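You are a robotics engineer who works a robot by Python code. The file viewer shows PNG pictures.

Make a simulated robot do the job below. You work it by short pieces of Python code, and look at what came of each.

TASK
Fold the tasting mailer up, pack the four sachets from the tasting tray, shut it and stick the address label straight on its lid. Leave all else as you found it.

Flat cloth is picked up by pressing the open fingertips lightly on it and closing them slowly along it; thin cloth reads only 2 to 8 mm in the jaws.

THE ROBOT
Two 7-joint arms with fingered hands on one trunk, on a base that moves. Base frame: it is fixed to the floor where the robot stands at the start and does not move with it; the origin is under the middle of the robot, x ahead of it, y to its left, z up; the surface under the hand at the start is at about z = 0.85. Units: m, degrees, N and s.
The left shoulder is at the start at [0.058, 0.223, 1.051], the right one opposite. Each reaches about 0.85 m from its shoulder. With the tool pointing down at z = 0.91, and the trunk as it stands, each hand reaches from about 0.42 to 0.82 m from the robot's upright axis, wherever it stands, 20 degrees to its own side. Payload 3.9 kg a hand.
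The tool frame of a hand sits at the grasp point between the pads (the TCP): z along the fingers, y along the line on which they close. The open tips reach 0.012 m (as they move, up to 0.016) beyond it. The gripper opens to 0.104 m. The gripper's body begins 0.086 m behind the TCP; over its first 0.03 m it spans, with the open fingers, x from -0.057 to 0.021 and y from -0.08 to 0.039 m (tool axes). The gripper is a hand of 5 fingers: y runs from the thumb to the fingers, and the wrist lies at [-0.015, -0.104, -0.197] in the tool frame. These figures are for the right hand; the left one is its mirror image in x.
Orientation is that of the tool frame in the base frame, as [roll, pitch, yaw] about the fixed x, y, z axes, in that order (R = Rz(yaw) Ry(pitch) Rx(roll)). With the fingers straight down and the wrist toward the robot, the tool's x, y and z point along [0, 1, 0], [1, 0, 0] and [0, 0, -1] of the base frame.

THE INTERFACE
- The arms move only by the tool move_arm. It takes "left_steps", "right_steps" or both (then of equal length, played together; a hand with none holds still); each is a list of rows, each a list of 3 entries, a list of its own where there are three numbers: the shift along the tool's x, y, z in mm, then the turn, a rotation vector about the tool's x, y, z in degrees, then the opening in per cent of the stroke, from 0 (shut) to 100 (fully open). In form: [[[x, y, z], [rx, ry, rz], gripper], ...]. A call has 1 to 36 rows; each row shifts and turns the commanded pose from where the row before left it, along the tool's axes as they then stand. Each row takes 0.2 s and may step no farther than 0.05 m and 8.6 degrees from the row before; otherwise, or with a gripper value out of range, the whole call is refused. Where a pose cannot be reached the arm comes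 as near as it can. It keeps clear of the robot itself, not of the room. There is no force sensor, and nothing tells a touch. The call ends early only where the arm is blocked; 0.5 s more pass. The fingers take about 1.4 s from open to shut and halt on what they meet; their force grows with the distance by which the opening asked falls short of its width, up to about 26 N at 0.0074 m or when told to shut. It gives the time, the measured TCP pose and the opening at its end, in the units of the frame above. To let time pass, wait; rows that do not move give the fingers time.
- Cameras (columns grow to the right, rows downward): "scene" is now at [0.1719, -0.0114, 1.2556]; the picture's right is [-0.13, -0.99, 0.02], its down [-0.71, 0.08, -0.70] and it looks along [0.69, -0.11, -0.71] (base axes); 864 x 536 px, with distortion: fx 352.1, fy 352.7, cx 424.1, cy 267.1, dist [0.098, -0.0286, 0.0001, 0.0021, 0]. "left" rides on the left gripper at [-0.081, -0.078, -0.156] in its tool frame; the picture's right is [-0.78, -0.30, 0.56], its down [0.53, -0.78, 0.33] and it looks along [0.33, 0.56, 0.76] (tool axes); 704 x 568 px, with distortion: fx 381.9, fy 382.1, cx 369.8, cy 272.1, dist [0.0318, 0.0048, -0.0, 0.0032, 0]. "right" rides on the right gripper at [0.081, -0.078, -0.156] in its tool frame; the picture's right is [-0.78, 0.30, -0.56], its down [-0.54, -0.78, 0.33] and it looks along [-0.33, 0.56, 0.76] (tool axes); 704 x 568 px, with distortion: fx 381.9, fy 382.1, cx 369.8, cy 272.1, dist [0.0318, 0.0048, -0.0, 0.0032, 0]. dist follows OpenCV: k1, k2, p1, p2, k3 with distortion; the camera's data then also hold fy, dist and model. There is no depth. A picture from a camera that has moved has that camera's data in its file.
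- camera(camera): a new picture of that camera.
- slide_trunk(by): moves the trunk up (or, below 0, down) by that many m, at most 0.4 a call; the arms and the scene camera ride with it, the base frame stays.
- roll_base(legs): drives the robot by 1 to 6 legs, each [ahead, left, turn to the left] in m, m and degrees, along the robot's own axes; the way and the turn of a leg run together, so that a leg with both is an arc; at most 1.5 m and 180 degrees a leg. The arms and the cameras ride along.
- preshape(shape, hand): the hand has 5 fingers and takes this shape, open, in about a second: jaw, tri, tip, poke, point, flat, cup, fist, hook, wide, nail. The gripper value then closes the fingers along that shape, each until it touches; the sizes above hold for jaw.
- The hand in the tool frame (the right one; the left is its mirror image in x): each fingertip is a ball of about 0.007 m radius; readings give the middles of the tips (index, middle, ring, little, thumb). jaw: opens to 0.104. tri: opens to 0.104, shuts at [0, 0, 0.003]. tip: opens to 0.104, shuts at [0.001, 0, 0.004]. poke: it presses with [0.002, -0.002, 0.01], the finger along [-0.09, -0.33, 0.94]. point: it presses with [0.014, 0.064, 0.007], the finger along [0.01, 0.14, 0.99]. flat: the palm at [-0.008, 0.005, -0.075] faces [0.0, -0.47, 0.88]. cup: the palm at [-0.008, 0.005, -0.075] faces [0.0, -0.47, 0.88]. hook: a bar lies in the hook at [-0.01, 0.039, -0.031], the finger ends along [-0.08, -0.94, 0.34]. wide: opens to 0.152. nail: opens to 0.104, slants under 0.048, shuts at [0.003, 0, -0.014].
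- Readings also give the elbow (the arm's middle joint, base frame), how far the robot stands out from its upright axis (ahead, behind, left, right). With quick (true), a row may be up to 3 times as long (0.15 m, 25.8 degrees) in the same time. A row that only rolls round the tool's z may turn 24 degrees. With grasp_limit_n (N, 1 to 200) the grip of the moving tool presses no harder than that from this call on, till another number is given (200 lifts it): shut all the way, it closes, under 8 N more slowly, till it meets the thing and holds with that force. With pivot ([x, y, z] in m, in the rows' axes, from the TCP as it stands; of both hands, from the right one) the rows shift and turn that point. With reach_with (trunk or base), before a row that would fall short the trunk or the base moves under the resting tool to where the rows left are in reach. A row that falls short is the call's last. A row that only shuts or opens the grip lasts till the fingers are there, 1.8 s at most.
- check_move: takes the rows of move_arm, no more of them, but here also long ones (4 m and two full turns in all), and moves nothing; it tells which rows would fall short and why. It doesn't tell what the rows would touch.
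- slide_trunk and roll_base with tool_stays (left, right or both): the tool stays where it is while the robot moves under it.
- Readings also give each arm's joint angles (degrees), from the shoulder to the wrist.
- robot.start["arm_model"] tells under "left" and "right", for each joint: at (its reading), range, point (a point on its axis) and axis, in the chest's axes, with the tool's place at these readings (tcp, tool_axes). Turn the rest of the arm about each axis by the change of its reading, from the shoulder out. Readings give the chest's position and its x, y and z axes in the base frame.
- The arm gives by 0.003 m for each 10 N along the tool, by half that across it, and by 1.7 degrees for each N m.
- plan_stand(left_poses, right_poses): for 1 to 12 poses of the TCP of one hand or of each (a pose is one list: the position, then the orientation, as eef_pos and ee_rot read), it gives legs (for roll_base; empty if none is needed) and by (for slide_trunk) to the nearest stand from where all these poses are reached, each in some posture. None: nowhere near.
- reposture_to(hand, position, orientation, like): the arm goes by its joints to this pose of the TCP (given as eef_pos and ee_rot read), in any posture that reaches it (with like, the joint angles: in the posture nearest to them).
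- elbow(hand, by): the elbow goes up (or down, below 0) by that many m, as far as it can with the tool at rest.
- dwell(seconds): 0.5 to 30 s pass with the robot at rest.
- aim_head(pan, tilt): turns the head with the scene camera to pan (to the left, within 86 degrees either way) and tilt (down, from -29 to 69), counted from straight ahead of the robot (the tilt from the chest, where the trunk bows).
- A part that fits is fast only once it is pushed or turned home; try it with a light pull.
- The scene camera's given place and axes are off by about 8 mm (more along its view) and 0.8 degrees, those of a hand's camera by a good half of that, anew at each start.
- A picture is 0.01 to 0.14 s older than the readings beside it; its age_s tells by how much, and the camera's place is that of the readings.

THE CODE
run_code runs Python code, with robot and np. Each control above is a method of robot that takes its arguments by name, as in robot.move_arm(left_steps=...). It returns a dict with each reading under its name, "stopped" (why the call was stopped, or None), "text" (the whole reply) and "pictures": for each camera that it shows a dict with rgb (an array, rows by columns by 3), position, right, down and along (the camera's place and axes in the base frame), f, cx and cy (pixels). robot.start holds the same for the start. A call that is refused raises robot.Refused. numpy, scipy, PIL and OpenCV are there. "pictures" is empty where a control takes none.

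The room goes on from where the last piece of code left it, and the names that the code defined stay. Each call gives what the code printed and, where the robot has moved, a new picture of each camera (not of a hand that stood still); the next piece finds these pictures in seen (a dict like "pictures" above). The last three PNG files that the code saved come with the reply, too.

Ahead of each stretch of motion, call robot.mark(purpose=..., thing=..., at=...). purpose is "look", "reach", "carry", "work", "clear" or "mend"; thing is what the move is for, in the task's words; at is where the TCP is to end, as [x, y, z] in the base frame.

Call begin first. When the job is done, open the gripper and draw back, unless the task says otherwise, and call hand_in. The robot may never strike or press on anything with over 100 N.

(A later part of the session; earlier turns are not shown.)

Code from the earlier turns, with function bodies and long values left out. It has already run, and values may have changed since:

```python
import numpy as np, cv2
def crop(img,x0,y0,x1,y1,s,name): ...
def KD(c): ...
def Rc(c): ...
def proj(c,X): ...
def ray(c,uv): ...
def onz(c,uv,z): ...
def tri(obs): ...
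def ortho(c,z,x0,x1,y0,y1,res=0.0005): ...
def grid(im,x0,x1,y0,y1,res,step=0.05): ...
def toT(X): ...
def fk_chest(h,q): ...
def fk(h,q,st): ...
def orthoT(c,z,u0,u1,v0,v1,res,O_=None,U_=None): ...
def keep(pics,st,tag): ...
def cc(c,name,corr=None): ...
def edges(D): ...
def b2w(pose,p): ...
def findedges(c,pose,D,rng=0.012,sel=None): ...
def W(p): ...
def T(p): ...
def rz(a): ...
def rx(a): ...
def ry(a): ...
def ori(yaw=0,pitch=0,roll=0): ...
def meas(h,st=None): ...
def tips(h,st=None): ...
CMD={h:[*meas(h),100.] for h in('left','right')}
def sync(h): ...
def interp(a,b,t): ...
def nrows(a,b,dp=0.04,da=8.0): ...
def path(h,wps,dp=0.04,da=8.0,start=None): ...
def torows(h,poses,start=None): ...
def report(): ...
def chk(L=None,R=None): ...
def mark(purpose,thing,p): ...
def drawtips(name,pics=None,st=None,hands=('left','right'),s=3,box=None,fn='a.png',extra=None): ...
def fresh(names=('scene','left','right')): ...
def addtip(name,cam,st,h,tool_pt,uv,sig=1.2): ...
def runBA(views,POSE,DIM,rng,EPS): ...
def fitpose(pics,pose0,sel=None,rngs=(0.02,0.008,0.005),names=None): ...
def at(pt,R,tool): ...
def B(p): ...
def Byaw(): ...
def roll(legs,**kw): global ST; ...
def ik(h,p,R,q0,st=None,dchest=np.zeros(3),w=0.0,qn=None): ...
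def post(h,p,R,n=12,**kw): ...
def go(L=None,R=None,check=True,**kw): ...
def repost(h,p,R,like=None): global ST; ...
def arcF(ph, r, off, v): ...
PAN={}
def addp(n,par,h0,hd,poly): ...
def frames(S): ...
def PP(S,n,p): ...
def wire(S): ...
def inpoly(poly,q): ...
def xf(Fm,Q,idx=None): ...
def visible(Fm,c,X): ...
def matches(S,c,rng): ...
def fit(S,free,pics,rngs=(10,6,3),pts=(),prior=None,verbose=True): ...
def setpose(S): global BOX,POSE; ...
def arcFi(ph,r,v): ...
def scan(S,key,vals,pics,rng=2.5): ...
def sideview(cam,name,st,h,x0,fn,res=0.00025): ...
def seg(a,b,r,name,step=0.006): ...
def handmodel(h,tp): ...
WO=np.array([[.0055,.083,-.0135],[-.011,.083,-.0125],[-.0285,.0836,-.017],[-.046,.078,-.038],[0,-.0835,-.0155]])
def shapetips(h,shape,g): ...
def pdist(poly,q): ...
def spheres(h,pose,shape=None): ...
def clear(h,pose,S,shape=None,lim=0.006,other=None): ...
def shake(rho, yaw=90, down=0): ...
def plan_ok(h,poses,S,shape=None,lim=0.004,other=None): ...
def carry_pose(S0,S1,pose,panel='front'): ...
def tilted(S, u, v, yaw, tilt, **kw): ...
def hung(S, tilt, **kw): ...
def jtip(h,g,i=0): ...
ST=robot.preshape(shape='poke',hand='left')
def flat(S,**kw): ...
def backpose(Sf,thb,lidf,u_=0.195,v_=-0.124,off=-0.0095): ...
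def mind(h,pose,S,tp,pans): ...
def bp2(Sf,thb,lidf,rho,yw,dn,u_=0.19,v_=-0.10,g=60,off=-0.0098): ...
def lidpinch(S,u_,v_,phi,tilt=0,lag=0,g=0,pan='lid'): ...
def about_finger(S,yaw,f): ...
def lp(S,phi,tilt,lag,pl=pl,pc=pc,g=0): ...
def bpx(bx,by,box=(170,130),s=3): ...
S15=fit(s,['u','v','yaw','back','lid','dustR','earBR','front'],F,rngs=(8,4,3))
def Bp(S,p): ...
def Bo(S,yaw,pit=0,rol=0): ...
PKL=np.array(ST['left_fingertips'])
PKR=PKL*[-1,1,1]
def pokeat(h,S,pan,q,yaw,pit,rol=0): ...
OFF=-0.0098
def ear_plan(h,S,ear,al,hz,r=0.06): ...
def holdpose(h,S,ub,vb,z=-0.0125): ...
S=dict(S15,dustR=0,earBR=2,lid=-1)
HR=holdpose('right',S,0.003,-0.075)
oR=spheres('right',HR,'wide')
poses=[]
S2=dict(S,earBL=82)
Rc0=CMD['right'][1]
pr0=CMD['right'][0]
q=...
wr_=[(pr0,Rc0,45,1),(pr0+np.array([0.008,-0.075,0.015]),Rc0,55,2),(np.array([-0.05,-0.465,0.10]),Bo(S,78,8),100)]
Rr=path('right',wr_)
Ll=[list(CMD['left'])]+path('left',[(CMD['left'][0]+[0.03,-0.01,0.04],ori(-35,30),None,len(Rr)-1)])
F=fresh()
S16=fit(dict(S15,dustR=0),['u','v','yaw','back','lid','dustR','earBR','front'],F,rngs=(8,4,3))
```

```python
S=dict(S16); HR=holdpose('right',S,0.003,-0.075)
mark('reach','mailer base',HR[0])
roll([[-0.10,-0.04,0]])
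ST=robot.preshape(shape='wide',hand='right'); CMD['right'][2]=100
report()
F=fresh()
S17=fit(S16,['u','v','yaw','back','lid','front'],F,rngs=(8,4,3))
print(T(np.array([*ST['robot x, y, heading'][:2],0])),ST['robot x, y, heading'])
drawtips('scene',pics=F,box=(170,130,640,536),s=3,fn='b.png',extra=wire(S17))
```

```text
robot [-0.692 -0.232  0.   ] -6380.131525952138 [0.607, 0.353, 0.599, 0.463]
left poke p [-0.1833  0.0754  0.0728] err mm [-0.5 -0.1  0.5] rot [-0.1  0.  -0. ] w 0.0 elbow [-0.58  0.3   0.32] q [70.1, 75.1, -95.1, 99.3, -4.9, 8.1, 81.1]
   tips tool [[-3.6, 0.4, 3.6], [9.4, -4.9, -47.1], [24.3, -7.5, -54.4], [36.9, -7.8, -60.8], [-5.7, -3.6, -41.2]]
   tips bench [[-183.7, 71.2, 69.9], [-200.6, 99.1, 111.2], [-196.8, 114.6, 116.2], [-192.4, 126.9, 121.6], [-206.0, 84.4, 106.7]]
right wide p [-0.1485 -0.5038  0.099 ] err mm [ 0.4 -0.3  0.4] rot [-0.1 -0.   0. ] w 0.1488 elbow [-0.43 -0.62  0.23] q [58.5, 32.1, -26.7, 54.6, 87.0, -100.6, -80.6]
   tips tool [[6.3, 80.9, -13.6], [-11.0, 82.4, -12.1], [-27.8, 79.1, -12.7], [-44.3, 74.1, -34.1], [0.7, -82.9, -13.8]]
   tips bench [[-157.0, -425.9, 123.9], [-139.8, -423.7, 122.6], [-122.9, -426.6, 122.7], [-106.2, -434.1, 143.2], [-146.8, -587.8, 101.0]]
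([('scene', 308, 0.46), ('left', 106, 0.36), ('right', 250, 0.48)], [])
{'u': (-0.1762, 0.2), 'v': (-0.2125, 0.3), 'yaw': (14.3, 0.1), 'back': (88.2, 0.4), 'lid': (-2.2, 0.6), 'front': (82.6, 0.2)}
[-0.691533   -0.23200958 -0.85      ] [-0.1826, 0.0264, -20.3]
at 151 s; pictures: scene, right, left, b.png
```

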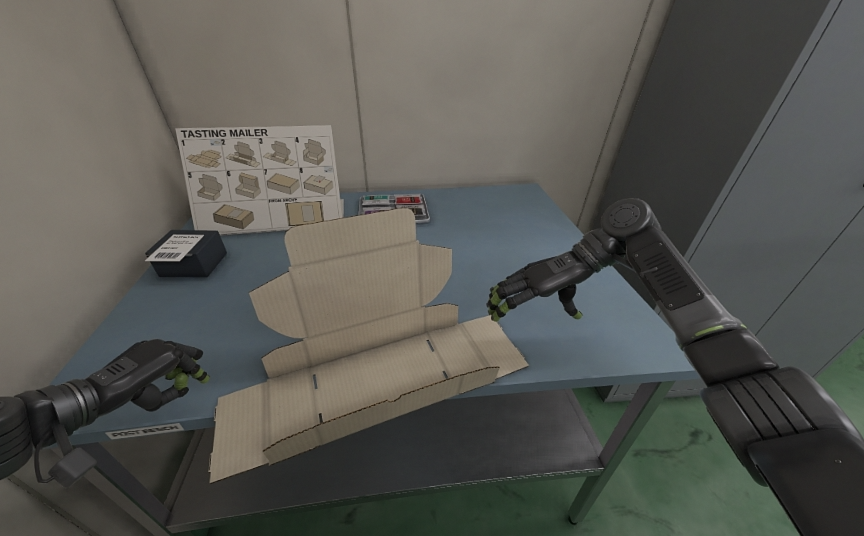

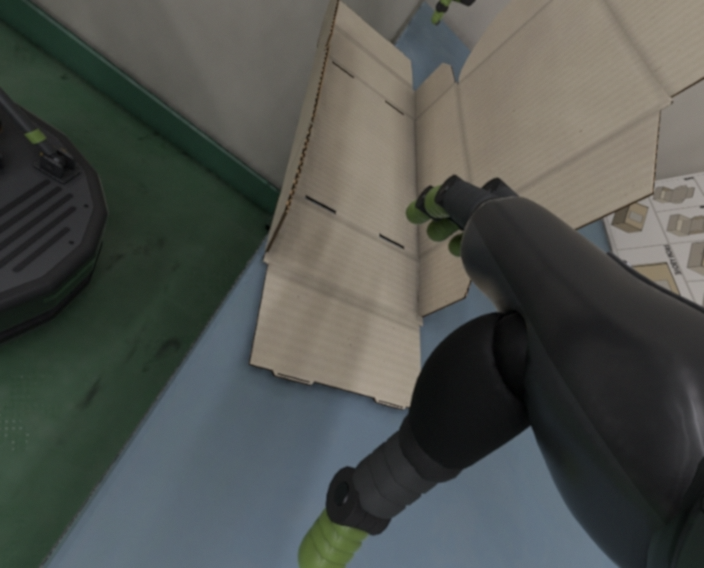

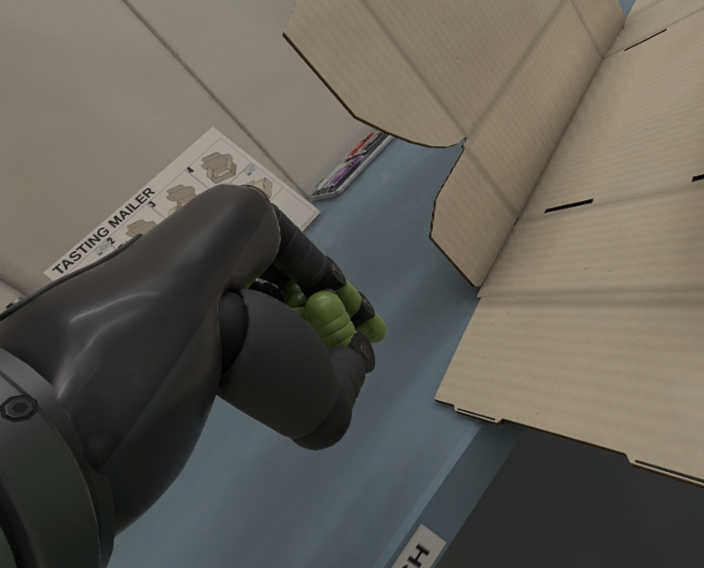

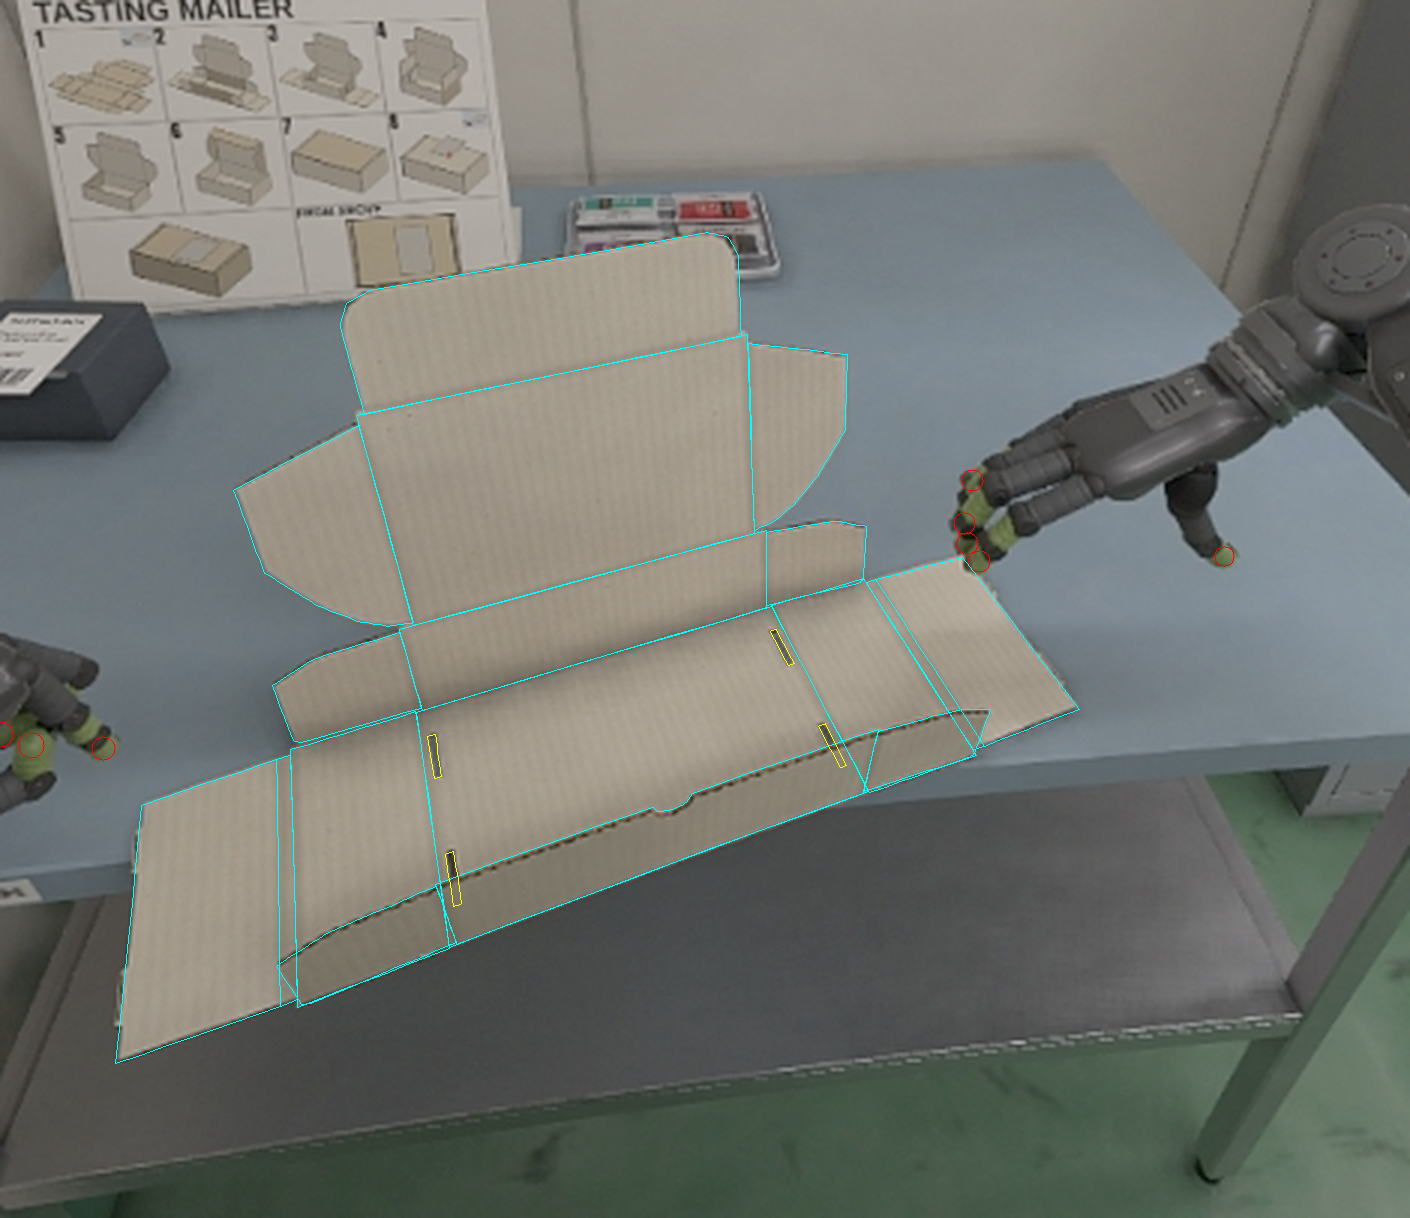

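```python
def touch(h,po,S,pans,n,tp,gap=0.0):
    po=[po[0].copy(),po[1],po[2]]
    for _ in range(6):
        d=mind(h,po,S,tp,pans)[0]; po[0]=po[0]+n*(gap-d)
        if abs(gap-d)<3e-4: break
    return po
def ear_plan(h,S,ear,al,hz,r=0.06,gap=0.0):
    sg=1 if h=='left' else -1; fb=1 if ear[3]=='B' else -1
    s=dict(S); s[ear]=al; tp=PKL if h=='left' else PKR
    if fb>0: yaw=np.interp(al,[0,60,90,125],[-88,-84,-78,-70]); pit=np.interp(al,[0,60,125],[43,40,30])
    else: yaw=np.interp(al,[0,125],[-48,-72]); pit=np.interp(al,[0,125],[22,20])
    po=pokeat(h,s,ear,[fb*(0.0797+hz),sg*(0.1205+r),OFF-0.006],sg*yaw,pit)
    return touch(h,po,s,[ear],-frames(s)[ear][0][:,2],tp,gap),s
S=dict(S17,earBL=0,earFL=0,dustL=0); HR=holdpose('right',S,0.003,-0.075)
Rr=path('right',[(Bp(S,[0.0,-0.11,0.035]),HR[1],100),(HR[0]+[0,0,0.018],HR[1],100,2),(HR[0],HR[1],100,3)])
plan_ok('right',Rr[:-3],S,'wide',0.008)
pe,_=ear_plan('left',S,'earBL',0,0.035,gap=0.010)
pre=[pe[0]+rz(S['yaw'])@np.array([0.004,0.045,0.012]),pe[1],0]
Ll=path('left',[(pre[0],pre[1],0,len(Rr)-3),(pe[0],pe[1],0,3)])
plan_ok('left',Ll,S,PKL,0.007)
print(len(Rr),len(Ll))
mark('reach','mailer base and back-left ear',HR[0])
go(L=Ll,R=Rr)
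F=fresh()
S18=fit(S,['u','v','yaw','back','lid','front'],F,rngs=(8,4,3))
```

```text
10 10
t 153.9
left poke p [-0.1201 -0.0095  0.0402] err mm [-2.1 -0.   0.6] rot [ 0.1  0.2 -0.1] w 0.0 elbow [-0.44  0.18  0.24] q [64.6, 39.0, -86.8, 40.0, -5.3, 70.0, 67.4]
   tips tool [[-3.6, 0.4, 3.6], [9.4, -4.9, -47.1], [24.3, -7.5, -54.4], [36.9, -7.8, -60.8], [-5.7, -3.6, -41.2]]
   tips bench [[-122.8, -13.2, 37.8], [-121.3, 27.3, 71.4], [-109.0, 38.2, 75.0], [-98.2, 46.1, 79.5], [-134.3, 18.3, 67.9]]
right wide p [-0.154  -0.2828 -0.0053] err mm [0.8 1.7 7.2] rot [-0.4 -0.5  0. ] w 0.1513 elbow [-0.4  -0.5   0.18] q [55.2, 9.1, -39.1, 51.5, 72.7, -85.6, -77.0]
   tips tool [[5.6, 83.7, -14.3], [-9.7, 83.6, -13.9], [-26.9, 82.9, -17.3], [-45.9, 78.5, -38.0], [0.4, -83.9, -15.9]]
   tips bench [[-174.6, -201.7, 10.3], [-159.5, -199.0, 10.0], [-142.5, -196.7, 13.5], [-123.1, -198.0, 34.3], [-139.4, -365.6, 9.3]]
([('scene', 230, 0.37), ('left', 192, 0.6), ('right', 46, 0.88)], [])
{'u': (-0.1746, 0.2), 'v': (-0.2125, 0.3), 'yaw': (14.3, 0.1), 'back': (88.6, 0.5), 'lid': (-2.2, 0.8), 'front': (81.1, 0.3)}
at 154 s; pictures: scene, right, left
```

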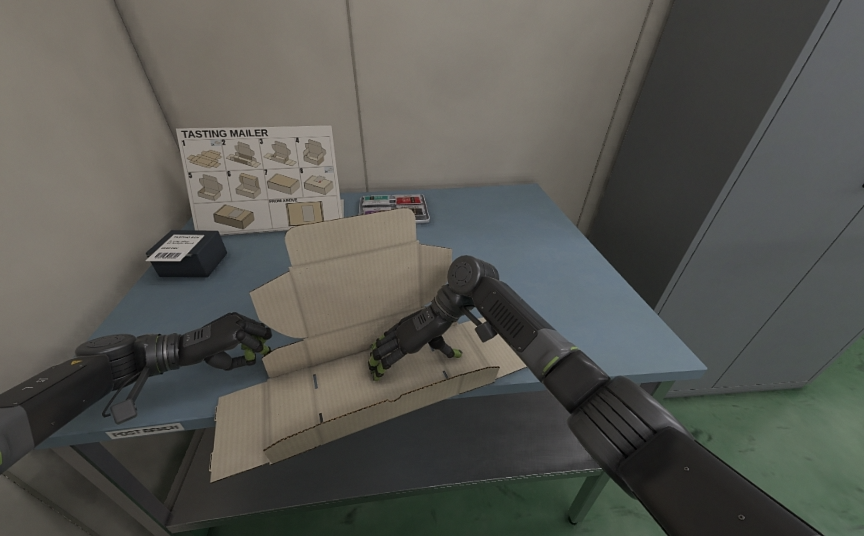

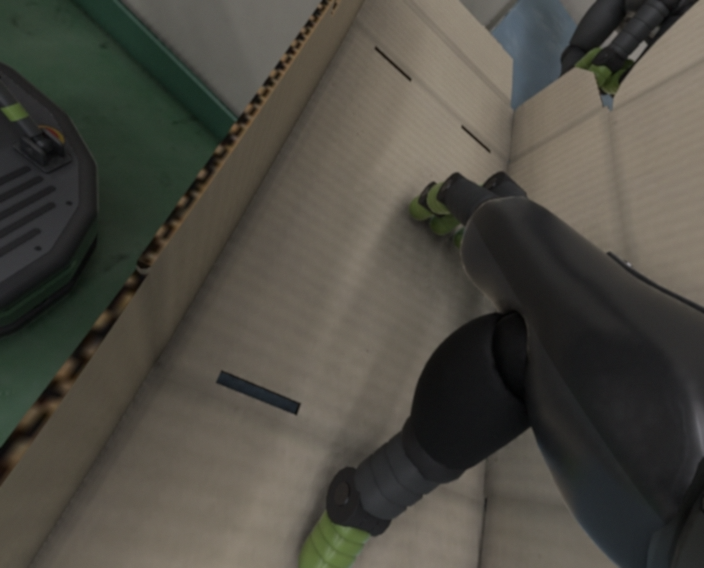

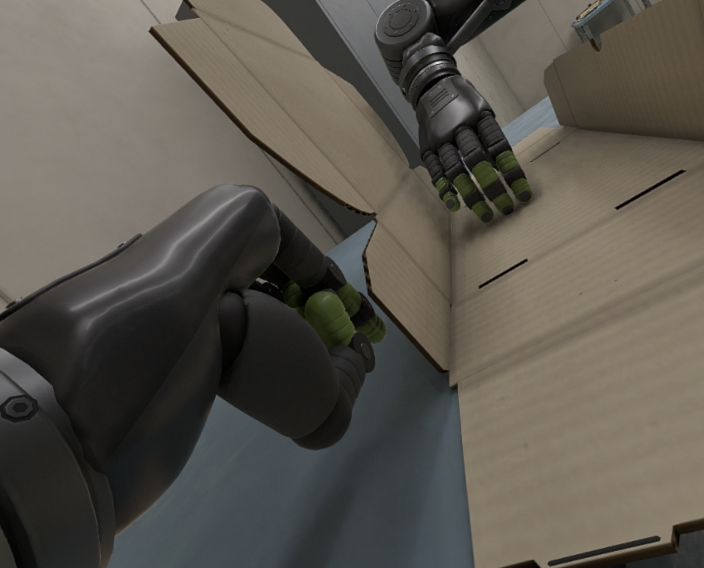

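```python
S=dict(S18,earBL=0,earFL=0,dustL=0); oR=spheres('right',meas('right')[:2] if False else CMD['right'],'wide')
wps=[]
for al in (5,25,45,65,85,105,120,130):
    po,s=ear_plan('left',S,'earBL',al,0.035,r=0.056); wps.append((po[0],po[1],0,1))
    c={k:v for k,v in clear('left',po,s,PKL,0.004,oR).items() if 'earBL' not in k}
    if c: print(al,c)
mark('work','back-left ear',po[0])
go(L=path('left',wps)+[po]*4,quiet=True)
F=fresh()
s1=fit(dict(S,earBL=128),['u','v','yaw','back','lid','earBL'],F,rngs=(8,4,3))
drawtips('right',pics=F,s=2,fn='a.png',extra=wire(s1))
report()
```

```text
([('scene', 103, 1.49), ('left', 21, 0.55), ('right', 40, 0.85)], [])
{'u': (-0.1754, 0.3), 'v': (-0.2145, 0.9), 'yaw': (15.3, 0.1), 'back': (86.6, 0.7), 'lid': (5.5, 1.0), 'earBL': (128.9, 1.2)}
left poke p [-0.1708 -0.1028  0.0429] err mm [0.5 5.5 0.9] rot [-1.   0.4 -0.5] w 0.0 elbow [-0.48  0.24  0.28] q [70.7, 52.9, -97.8, 93.4, -11.5, 10.2, 82.5]
   tips tool [[-2.1, 0.5, 3.1], [9.4, -4.9, -47.1], [24.3, -7.5, -54.4], [36.9, -7.8, -60.8], [-5.7, -3.6, -41.2]]
   tips bench [[-171.3, -105.6, 40.5], [-179.4, -74.1, 80.8], [-170.6, -60.7, 85.7], [-162.3, -50.5, 91.1], [-189.4, -86.1, 76.4]]
right wide p [-0.1528 -0.2845 -0.0063] err mm [ 1.9 -0.   6.2] rot [-0.8 -0.7  0.4] w 0.1518 elbow [-0.4  -0.5   0.18] q [55.1, 9.5, -38.7, 51.5, 73.0, -85.5, -77.4]
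   tips tool [[6.0, 82.2, -14.7], [-11.6, 85.0, -15.0], [-26.9, 82.9, -17.3], [-45.9, 78.5, -38.0], [0.4, -83.9, -15.9]]
   tips bench [[-173.0, -204.9, 10.2], [-156.2, -199.1, 10.8], [-140.8, -198.6, 13.2], [-121.5, -200.2, 34.0], [-138.9, -367.5, 7.7]]
at 157 s; pictures: scene, left, a.png
```

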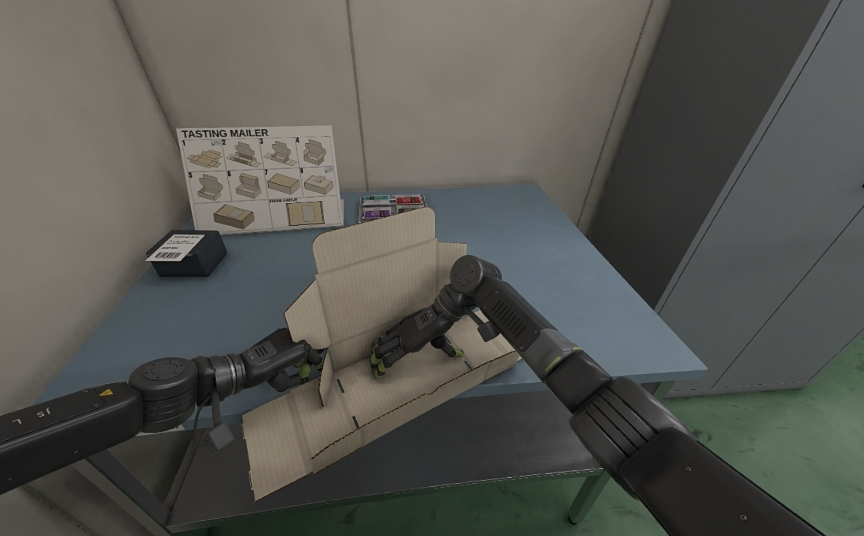

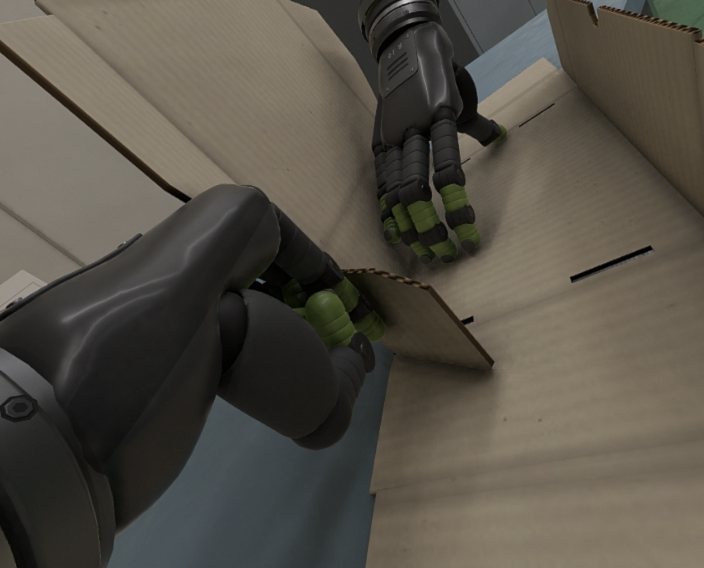

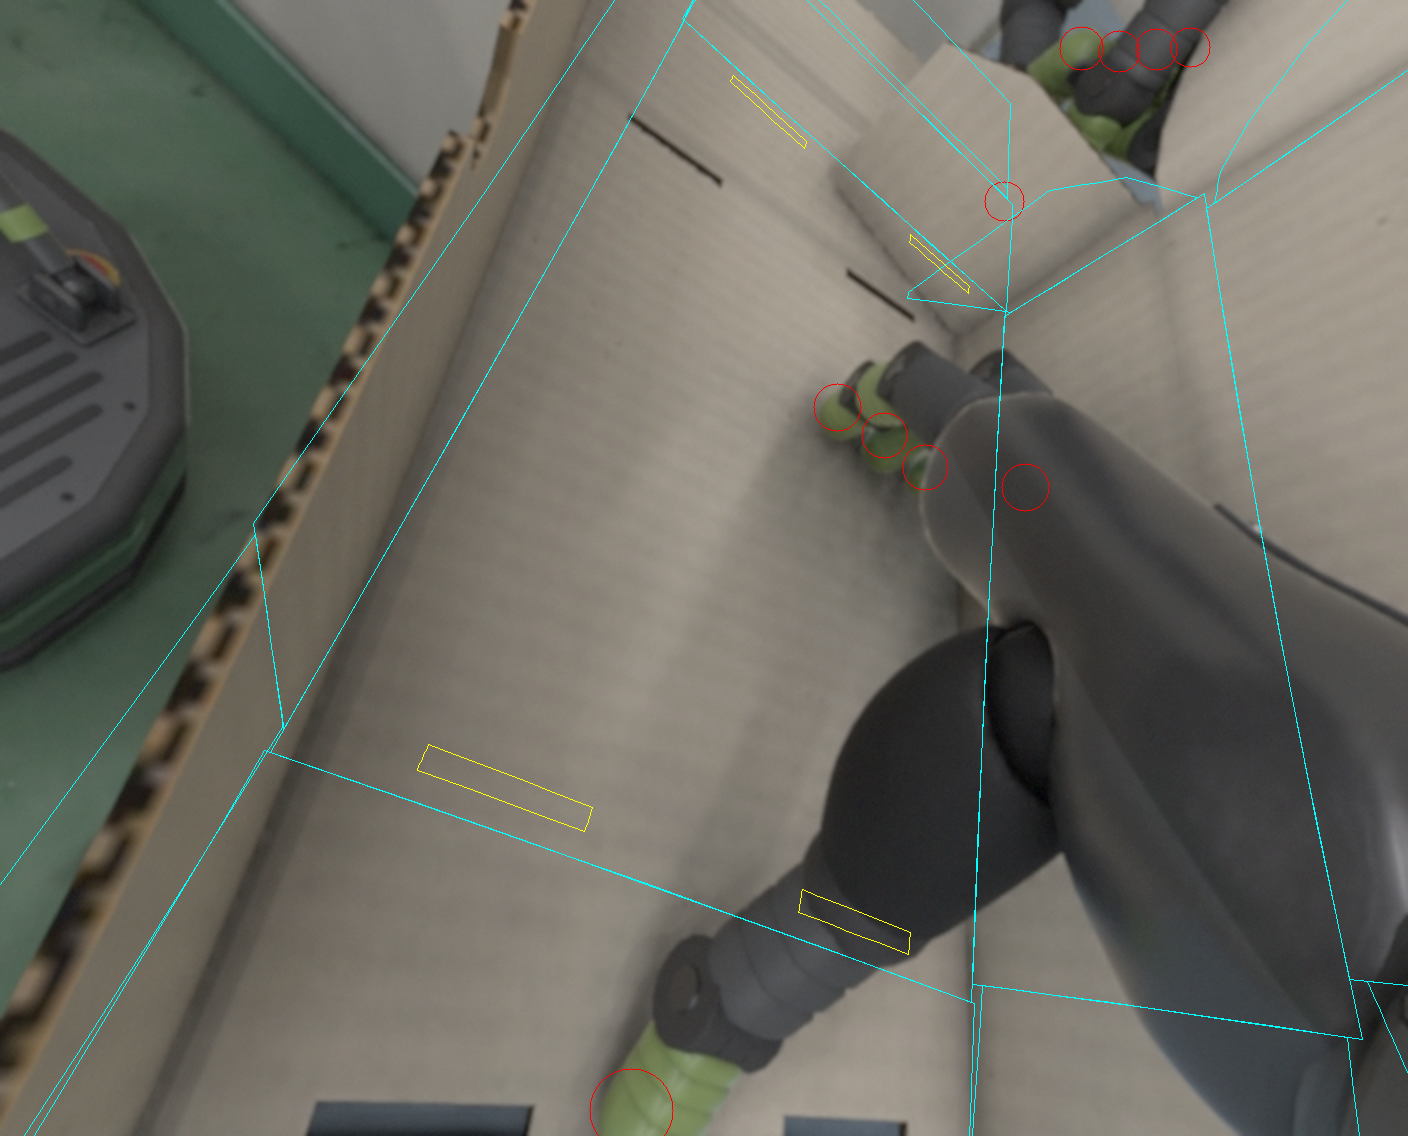

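```python
crop(F['scene']['rgb'],200,190,560,510,4,'a.png')
def spx(x,y): return np.array([x,y],float)
pts=[('scene','inL',(-0.0737,0.279),spx(256,500)),('scene','inL',(0.0737,0.279),spx(243,414)),('scene','lid',(0.309,0.112),spx(317,276)),('scene','lid',(0.309,-0.112),spx(437,241))]
s=fit(dict(S,yaw=22,v=-0.24,earBL=60),['u','v','yaw','back'],F,rngs=(0,),pts=pts)
S19=fit(s,['u','v','yaw','back','lid','earBL','front','dustL'],F,rngs=(10,6,3))
drawtips('left',pics=F,s=2,fn='b.png',extra=wire(S19))
drawtips('right',pics=F,s=2,fn='c.png',extra=wire(S19))
R0,t0=frames(S19)['earBL']; print(np.round((tips('left')-t0)@R0*1000))
R0,t0=frames(S19)['base']; print(np.round((tips('right')-t0)@R0*1000))
print(clear('left',[meas('left')[0],meas('left')[1],0],S19,None,0.006),clear('right',[meas('right')[0],meas('right')[1],0],S19,None,0.006))
```

```text
([], [[-0.2, 0.1], [-0.8, 0.0], [-0.3, 0.5], [1.5, -2.1]])
{'u': (-0.1726, 3.2), 'v': (-0.2611, 1.6), 'yaw': (22.8, 0.7), 'back': (91.5, 1.2)}
([('scene', 204, 0.51), ('left', 101, 0.49), ('right', 86, 0.29)], [])
{'u': (-0.1704, 0.2), 'v': (-0.2592, 0.3), 'yaw': (22.5, 0.1), 'back': (92.5, 0.5), 'lid': (-4.0, 0.7), 'earBL': (62.4, 0.6), 'front': (79.2, 0.2), 'dustL': (25.2, 1.1)}
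[[118. 149. -10.]
 [158. 158. -41.]
 [163. 150. -56.]
 [168. 143. -67.]
 [155. 167. -28.]]
[[  18.   51.    7.]
 [  36.   50.    8.]
 [  51.   45.   10.]
 [  68.   36.   31.]
 [ -12. -112.    5.]]
{'palm|dustL': -6, 'index2|earBL': -4, 'index3|earBL': -3, 'middle1|dustL': -3, 'index1|earBL': -1, 'index1|dustL': -1, 'middle2|dustL': 0} {'thumb3|base': -3, 'index3|base': 0, 'thumb3|bench': 0, 'middle3|base': 1, 'ring3|base': 3, 'index3|bench': 3, 'little3|back': 4}
at 157 s; pictures: a.png, b.png, c.png
```

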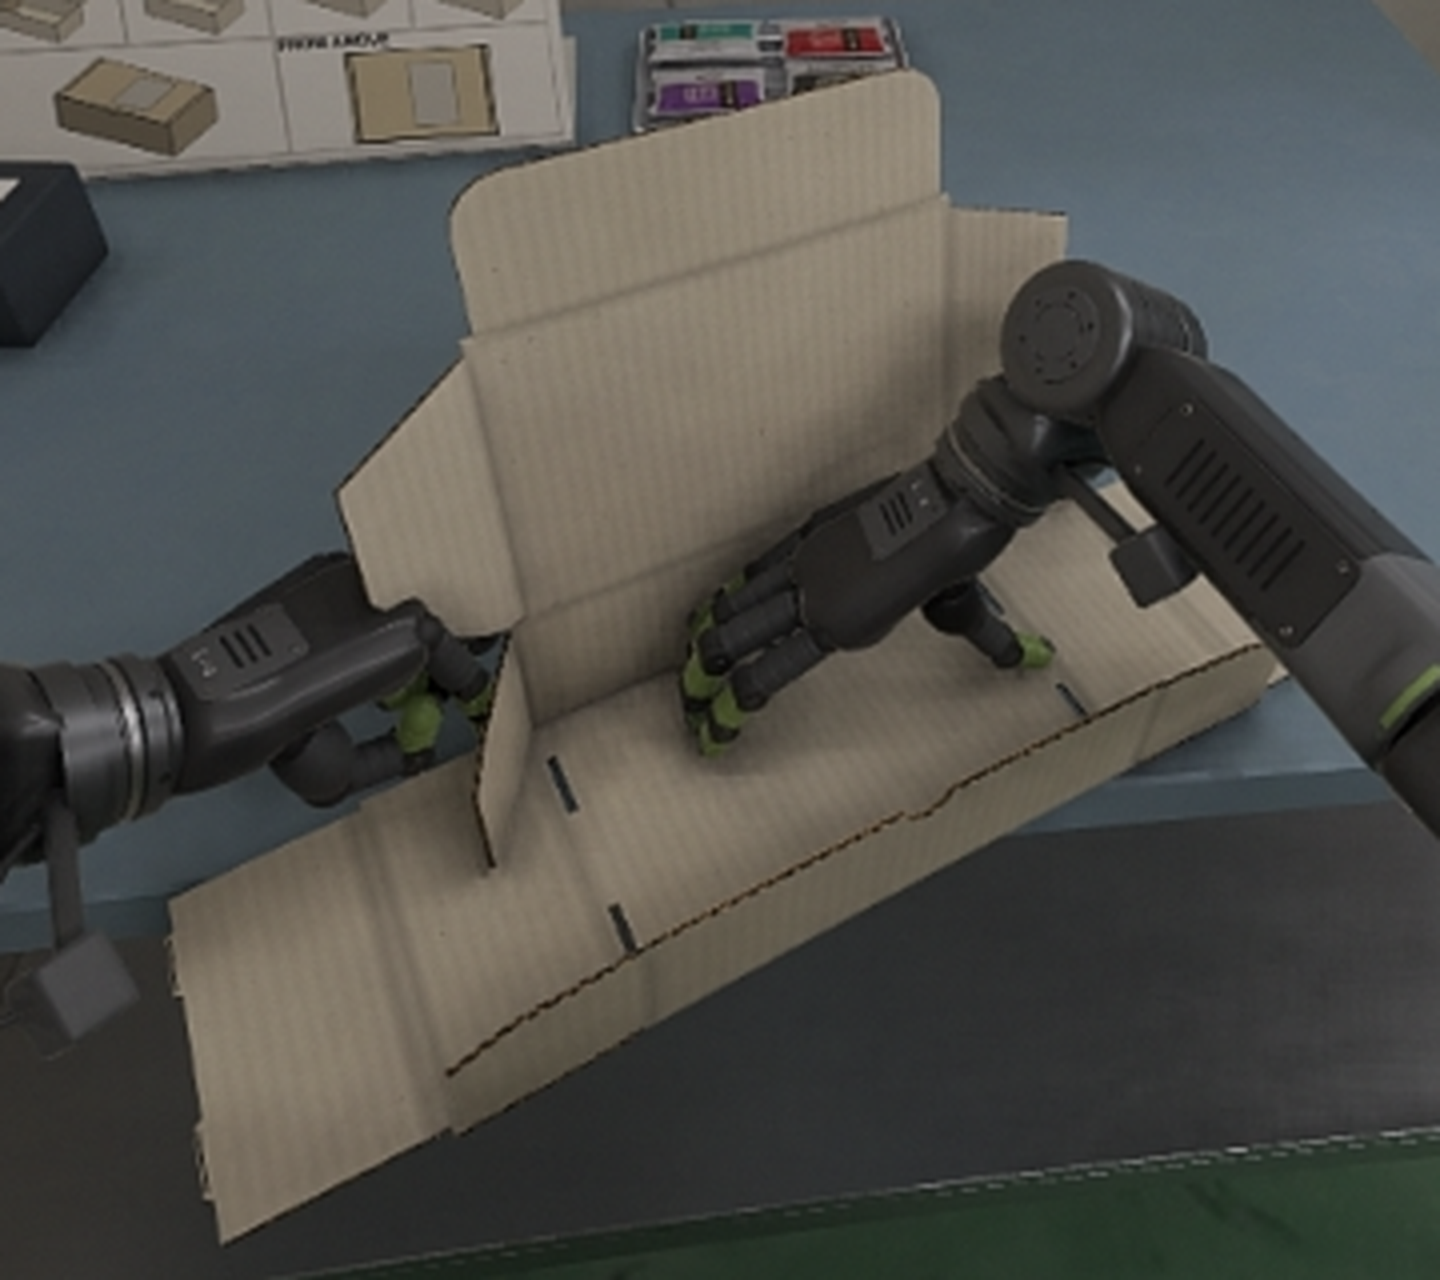

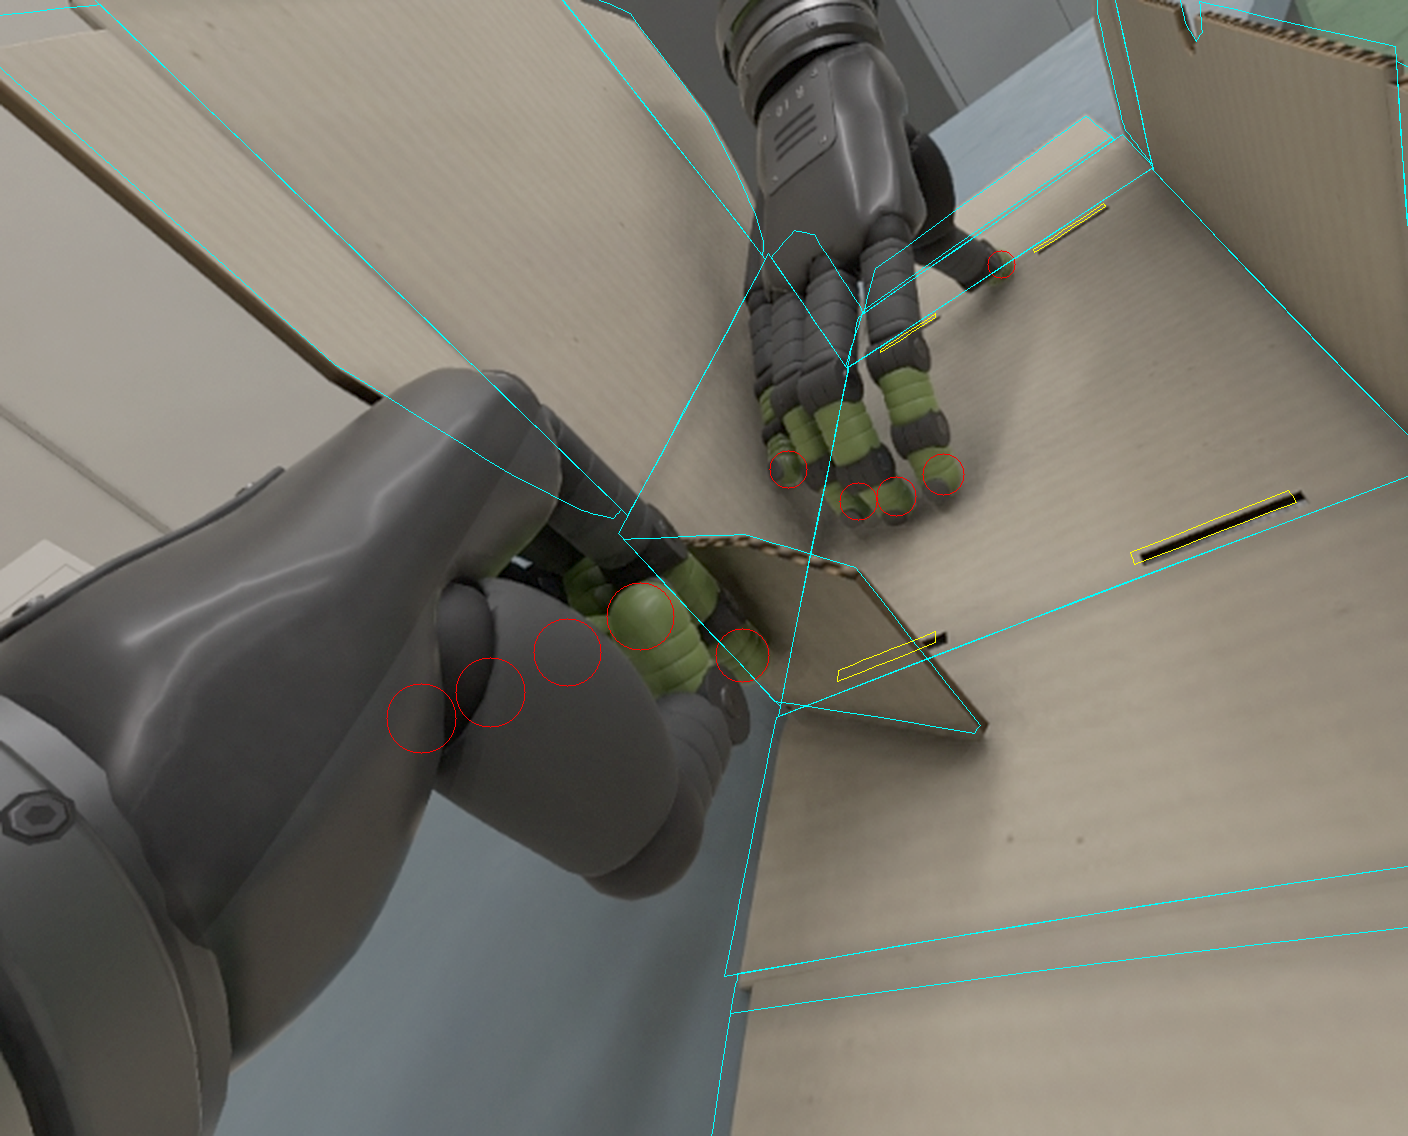

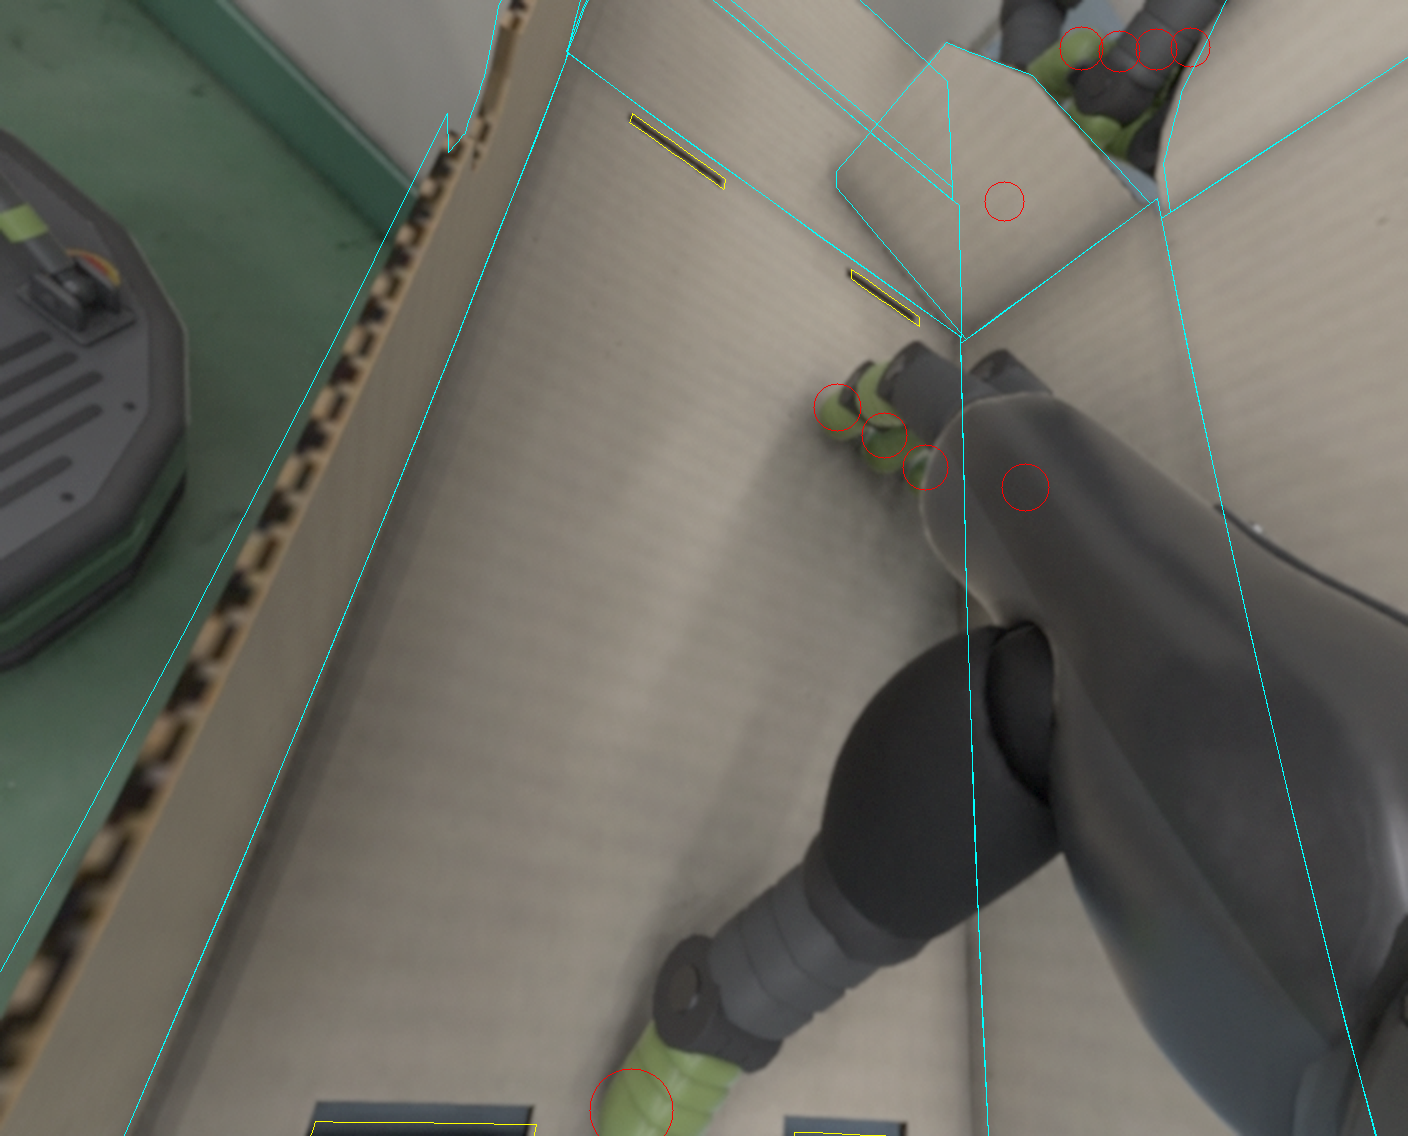

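```python
def cleargap(h,po,S,tp,skip=(),other=None):
    X,r,n=spheres(h,po,tp); Fm=frames(S); best=(9,'')
    for pn,p in PAN.items():
        R,t=Fm[pn]; d=pdist(p['poly'],(X-t)@R+[0,0,0.0014])-r-0.0014
        for nm,pp in skip:
            if pp==pn: d=np.where(n==nm,9,d)
        i=d.argmin()
        if d[i]<best[0]: best=(d[i],n[i]+'|'+pn)
    if other is not None:
        X2,r2,n2=other; D=np.linalg.norm(X[:,None]-X2[None],axis=2)-r[:,None]-r2[None]; i,j=np.unravel_index(D.argmin(),D.shape)
        if D[i,j]<best[0]: best=(D[i,j],n[i]+'|other '+n2[j])
    return round(best[0]*1000),best[1]
def earp(h,S,ear,al,hz,r,yaw,pit,rol=0,gap=0.0):
    sg=1 if h=='left' else -1; fb=1 if ear[3]=='B' else -1
    s=dict(S); s[ear]=al; tp=PKL if h=='left' else PKR
    po=pokeat(h,s,ear,[fb*(0.0797+hz),sg*(0.1205+r),OFF-gap],sg*yaw,pit,sg*rol)
    return po,s
S=dict(S19,dustL=15); oR=spheres('right',[meas('right')[0],meas('right')[1],100],None)
for al in (30,60,90,130):
    res=[]
    for yaw in (-10,-25,-40,-55,-70):
        for pit in (20,30,40):
            for rol in (-20,0,20):
                po,s=earp('left',S,'earBL',al,0.045,0.058,yaw,pit,rol)
                res.append((cleargap('left',po,s,PKL,[('index3','earBL'),('index2','earBL'),('index1','earBL')],oR),mind('left',po,s,PKL,['earBL'])[0].round(4),yaw,pit,rol))
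    res.sort(key=lambda x:-(min(x[0][0],18)+1500*min(x[1],0))); print(al); [print('   ',r) for r in res[:6]]
```

```text
30
    ((15, 'thumb2|earBL'), np.float64(0.0), -70, 40, -20)
    ((14, 'thumb2|earBL'), np.float64(0.0), -70, 30, -20)
    ((10, 'thumb2|earBL'), np.float64(0.0), -55, 40, -20)
    ((10, 'index1|dustL'), np.float64(0.0), -70, 20, -20)
    ((9, 'thumb2|earBL'), np.float64(0.0), -55, 20, -20)
    ((9, 'thumb2|earBL'), np.float64(0.0), -55, 30, -20)
60
    ((20, 'thumb2|earBL'), np.float64(0.0), -55, 40, -20)
    ((15, 'thumb2|earBL'), np.float64(0.0), -40, 40, -20)
    ((14, 'thumb2|earBL'), np.float64(0.0), -40, 30, -20)
    ((14, 'middle1|dustL'), np.float64(0.0), -70, 40, -20)
    ((16, 'middle1|earBL'), np.float64(-0.0016), -70, 40, 0)
    ((12, 'middle1|dustL'), np.float64(0.0), -55, 30, -20)
90
    ((18, 'middle1|earBL'), np.float64(0.0), -25, 30, -20)
    ((20, 'thumb2|earBL'), np.float64(0.0), -25, 40, -20)
    ((17, 'middle1|earBL'), np.float64(0.0), -40, 40, -20)
    ((15, 'thumb2|earBL'), np.float64(0.0), -10, 40, -20)
    ((14, 'thumb2|earBL'), np.float64(0.0), -10, 30, -20)
    ((14, 'middle1|earBL'), np.float64(-0.0005), -25, 20, -20)
130
    ((13, 'middle1|earBL'), np.float64(-0.0011), -70, 40, 20)
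    ((13, 'middle1|earBL'), np.float64(-0.0024), -55, 40, 20)
    ((12, 'middle1|earBL'), np.float64(-0.0024), -25, 40, 0)
    ((12, 'flange|earFL'), np.float64(-0.0036), -40, 40, 20)
    ((10, 'middle1|earBL'), np.float64(-0.0023), -40, 40, 0)
    ((8, 'middle1|earBL'), np.float64(-0.001), -25, 40, -20)
at 157 s; pictures: none, as the robot has not moved
```

```python
def earB(h,S,al,gap=0.0,r=0.058,hz=0.044):
    return earp(h,S,'earBL' if h=='left' else 'earBR',al,hz,r,np.interp(al,[0,30,60,90,130],[-75,-60,-46,-35,-25]),np.interp(al,[0,30,130],[40,38,38]),np.interp(al,[0,60,90,130],[-20,-20,-15,-8]),gap)
pe,s=earB('left',S,35,gap=0.006)
out=CMD['left'][0]+rz(S['yaw'])@np.array([0.0,0.045,-0.002])
Ll=path('left',[(out,CMD['left'][1],0,3),(pe[0]+rz(S['yaw'])@np.array([0.0,0.008,0]),pe[1],0),(pe[0],pe[1],0)])
for i,po in enumerate(Ll): print(i,np.round(po[0],3),clear('left',po,dict(S19,earBL=40,dustL=15),PKL,0.004,oR))
chk(L=Ll)
```

```text
0 [-0.177 -0.094  0.041] {'index2|earBL': -8, 'index3|earBL': -8, 'middle1|dustL': -5, 'index1|earBL': -4, 'palm|dustL': -1, 'middle1|earBL': 3, 'middle2|earBL': 4}
1 [-0.183 -0.081  0.041] {'index3|earBL': 0, 'index2|earBL': 0, 'index1|earBL': 1}
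2 [-0.188 -0.067  0.04 ] {}
3 [-0.188 -0.065  0.043] {}
4 [-0.187 -0.064  0.045] {}
5 [-0.186 -0.063  0.048] {}
6 [-0.183 -0.07   0.048] {}
every row is in reach
left fingertips at the last pose, as now bent (base frame): [[0.348, -0.004, 0.897], [0.353, 0.036, 0.928], [0.366, 0.049, 0.928], [0.376, 0.058, 0.929], [0.341, 0.026, 0.928]]
at 157 s; pictures: scene
```

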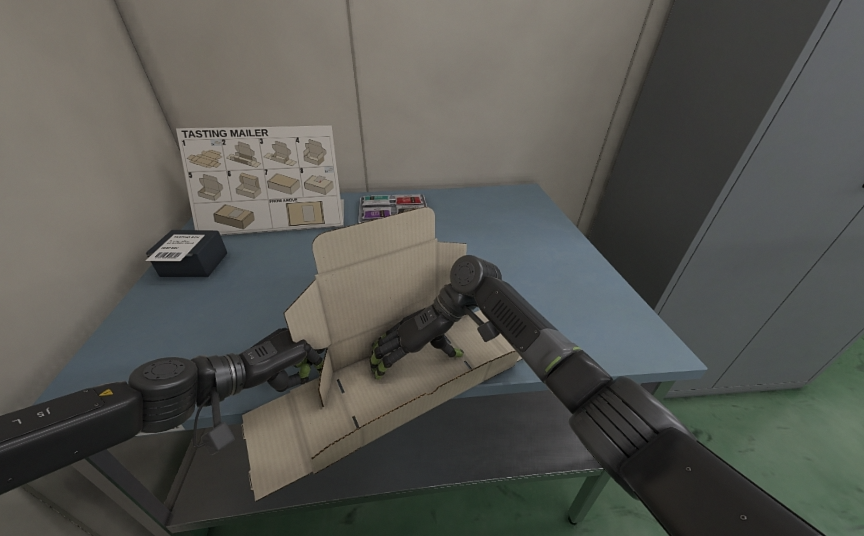

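```python
mark('mend','back-left ear',pe[0])
wps=[]
for al in (50,65,80):
    po,s=earB('left',S,al); wps.append((po[0],po[1],0,1))
L2=path('left',wps,start=Ll[-1])
Rr=path('right',[(CMD['right'][0]+[0,0,-0.003],None,None,2)])
go(L=Ll+L2,R=Rr)
F=fresh()
S20=fit(dict(S19,earBL=78,dustL=12),['u','v','yaw','back','lid','earBL','front','dustL'],F,rngs=(10,6,3))
drawtips('left',pics=F,s=2,fn='b.png',extra=wire(S20))
R0,t0=frames(S20)['earBL']; print(np.round((tips('left')-t0)@R0*1000))
R0,t0=frames(S20)['base']; print(np.round((tips('right')-t0)@R0*1000))
```

```text
t 159.5
left poke p [-0.2042 -0.1189  0.0473] err mm [-1.3 -1.8  1.1] rot [-0.1  0.2  0.2] w 0.0 elbow [-0.59  0.21  0.14] q [19.8, 45.9, -45.0, 112.4, -3.4, -21.9, 63.5]
   tips tool [[-2.4, -0.1, 2.9], [8.6, -2.5, -46.9], [24.3, -7.5, -54.4], [36.9, -7.8, -60.8], [-5.7, -3.6, -41.2]]
   tips bench [[-204.0, -122.2, 45.6], [-225.3, -90.3, 79.2], [-225.9, -72.2, 78.3], [-223.7, -58.4, 80.2], [-229.6, -105.0, 77.4]]
right wide p [-0.1534 -0.2841 -0.0053] err mm [ 1.4  0.3 10.2] rot [-0.8 -0.7 -0.1] w 0.1517 elbow [-0.4  -0.49  0.18] q [55.3, 9.0, -38.9, 51.0, 72.9, -85.4, -77.6]
   tips tool [[6.0, 82.2, -14.7], [-11.7, 82.8, -13.2], [-26.9, 82.9, -17.3], [-45.9, 78.7, -39.5], [0.4, -83.9, -15.9]]
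   tips bench [[-174.3, -204.8, 11.2], [-157.0, -200.9, 9.9], [-142.1, -198.2, 14.2], [-122.8, -199.4, 36.5], [-138.7, -367.1, 8.7]]
([('scene', 203, 0.48), ('left', 63, 0.66), ('right', 82, 0.49)], [])
{'u': (-0.1726, 0.2), 'v': (-0.2578, 0.3), 'yaw': (23.0, 0.1), 'back': (90.5, 0.5), 'lid': (-0.8, 0.7), 'earBL': (83.3, 0.5), 'front': (79.2, 0.2), 'dustL': (6.6, 1.0)}
[[123. 177. -10.]
 [157. 189. -47.]
 [156. 184. -64.]
 [158. 178. -77.]
 [155. 197. -34.]]
[[  19.   49.    8.]
 [  37.   46.    7.]
 [  51.   43.   11.]
 [  69.   34.   34.]
 [ -11. -114.    6.]]
at 160 s; pictures: scene, left, b.png
```

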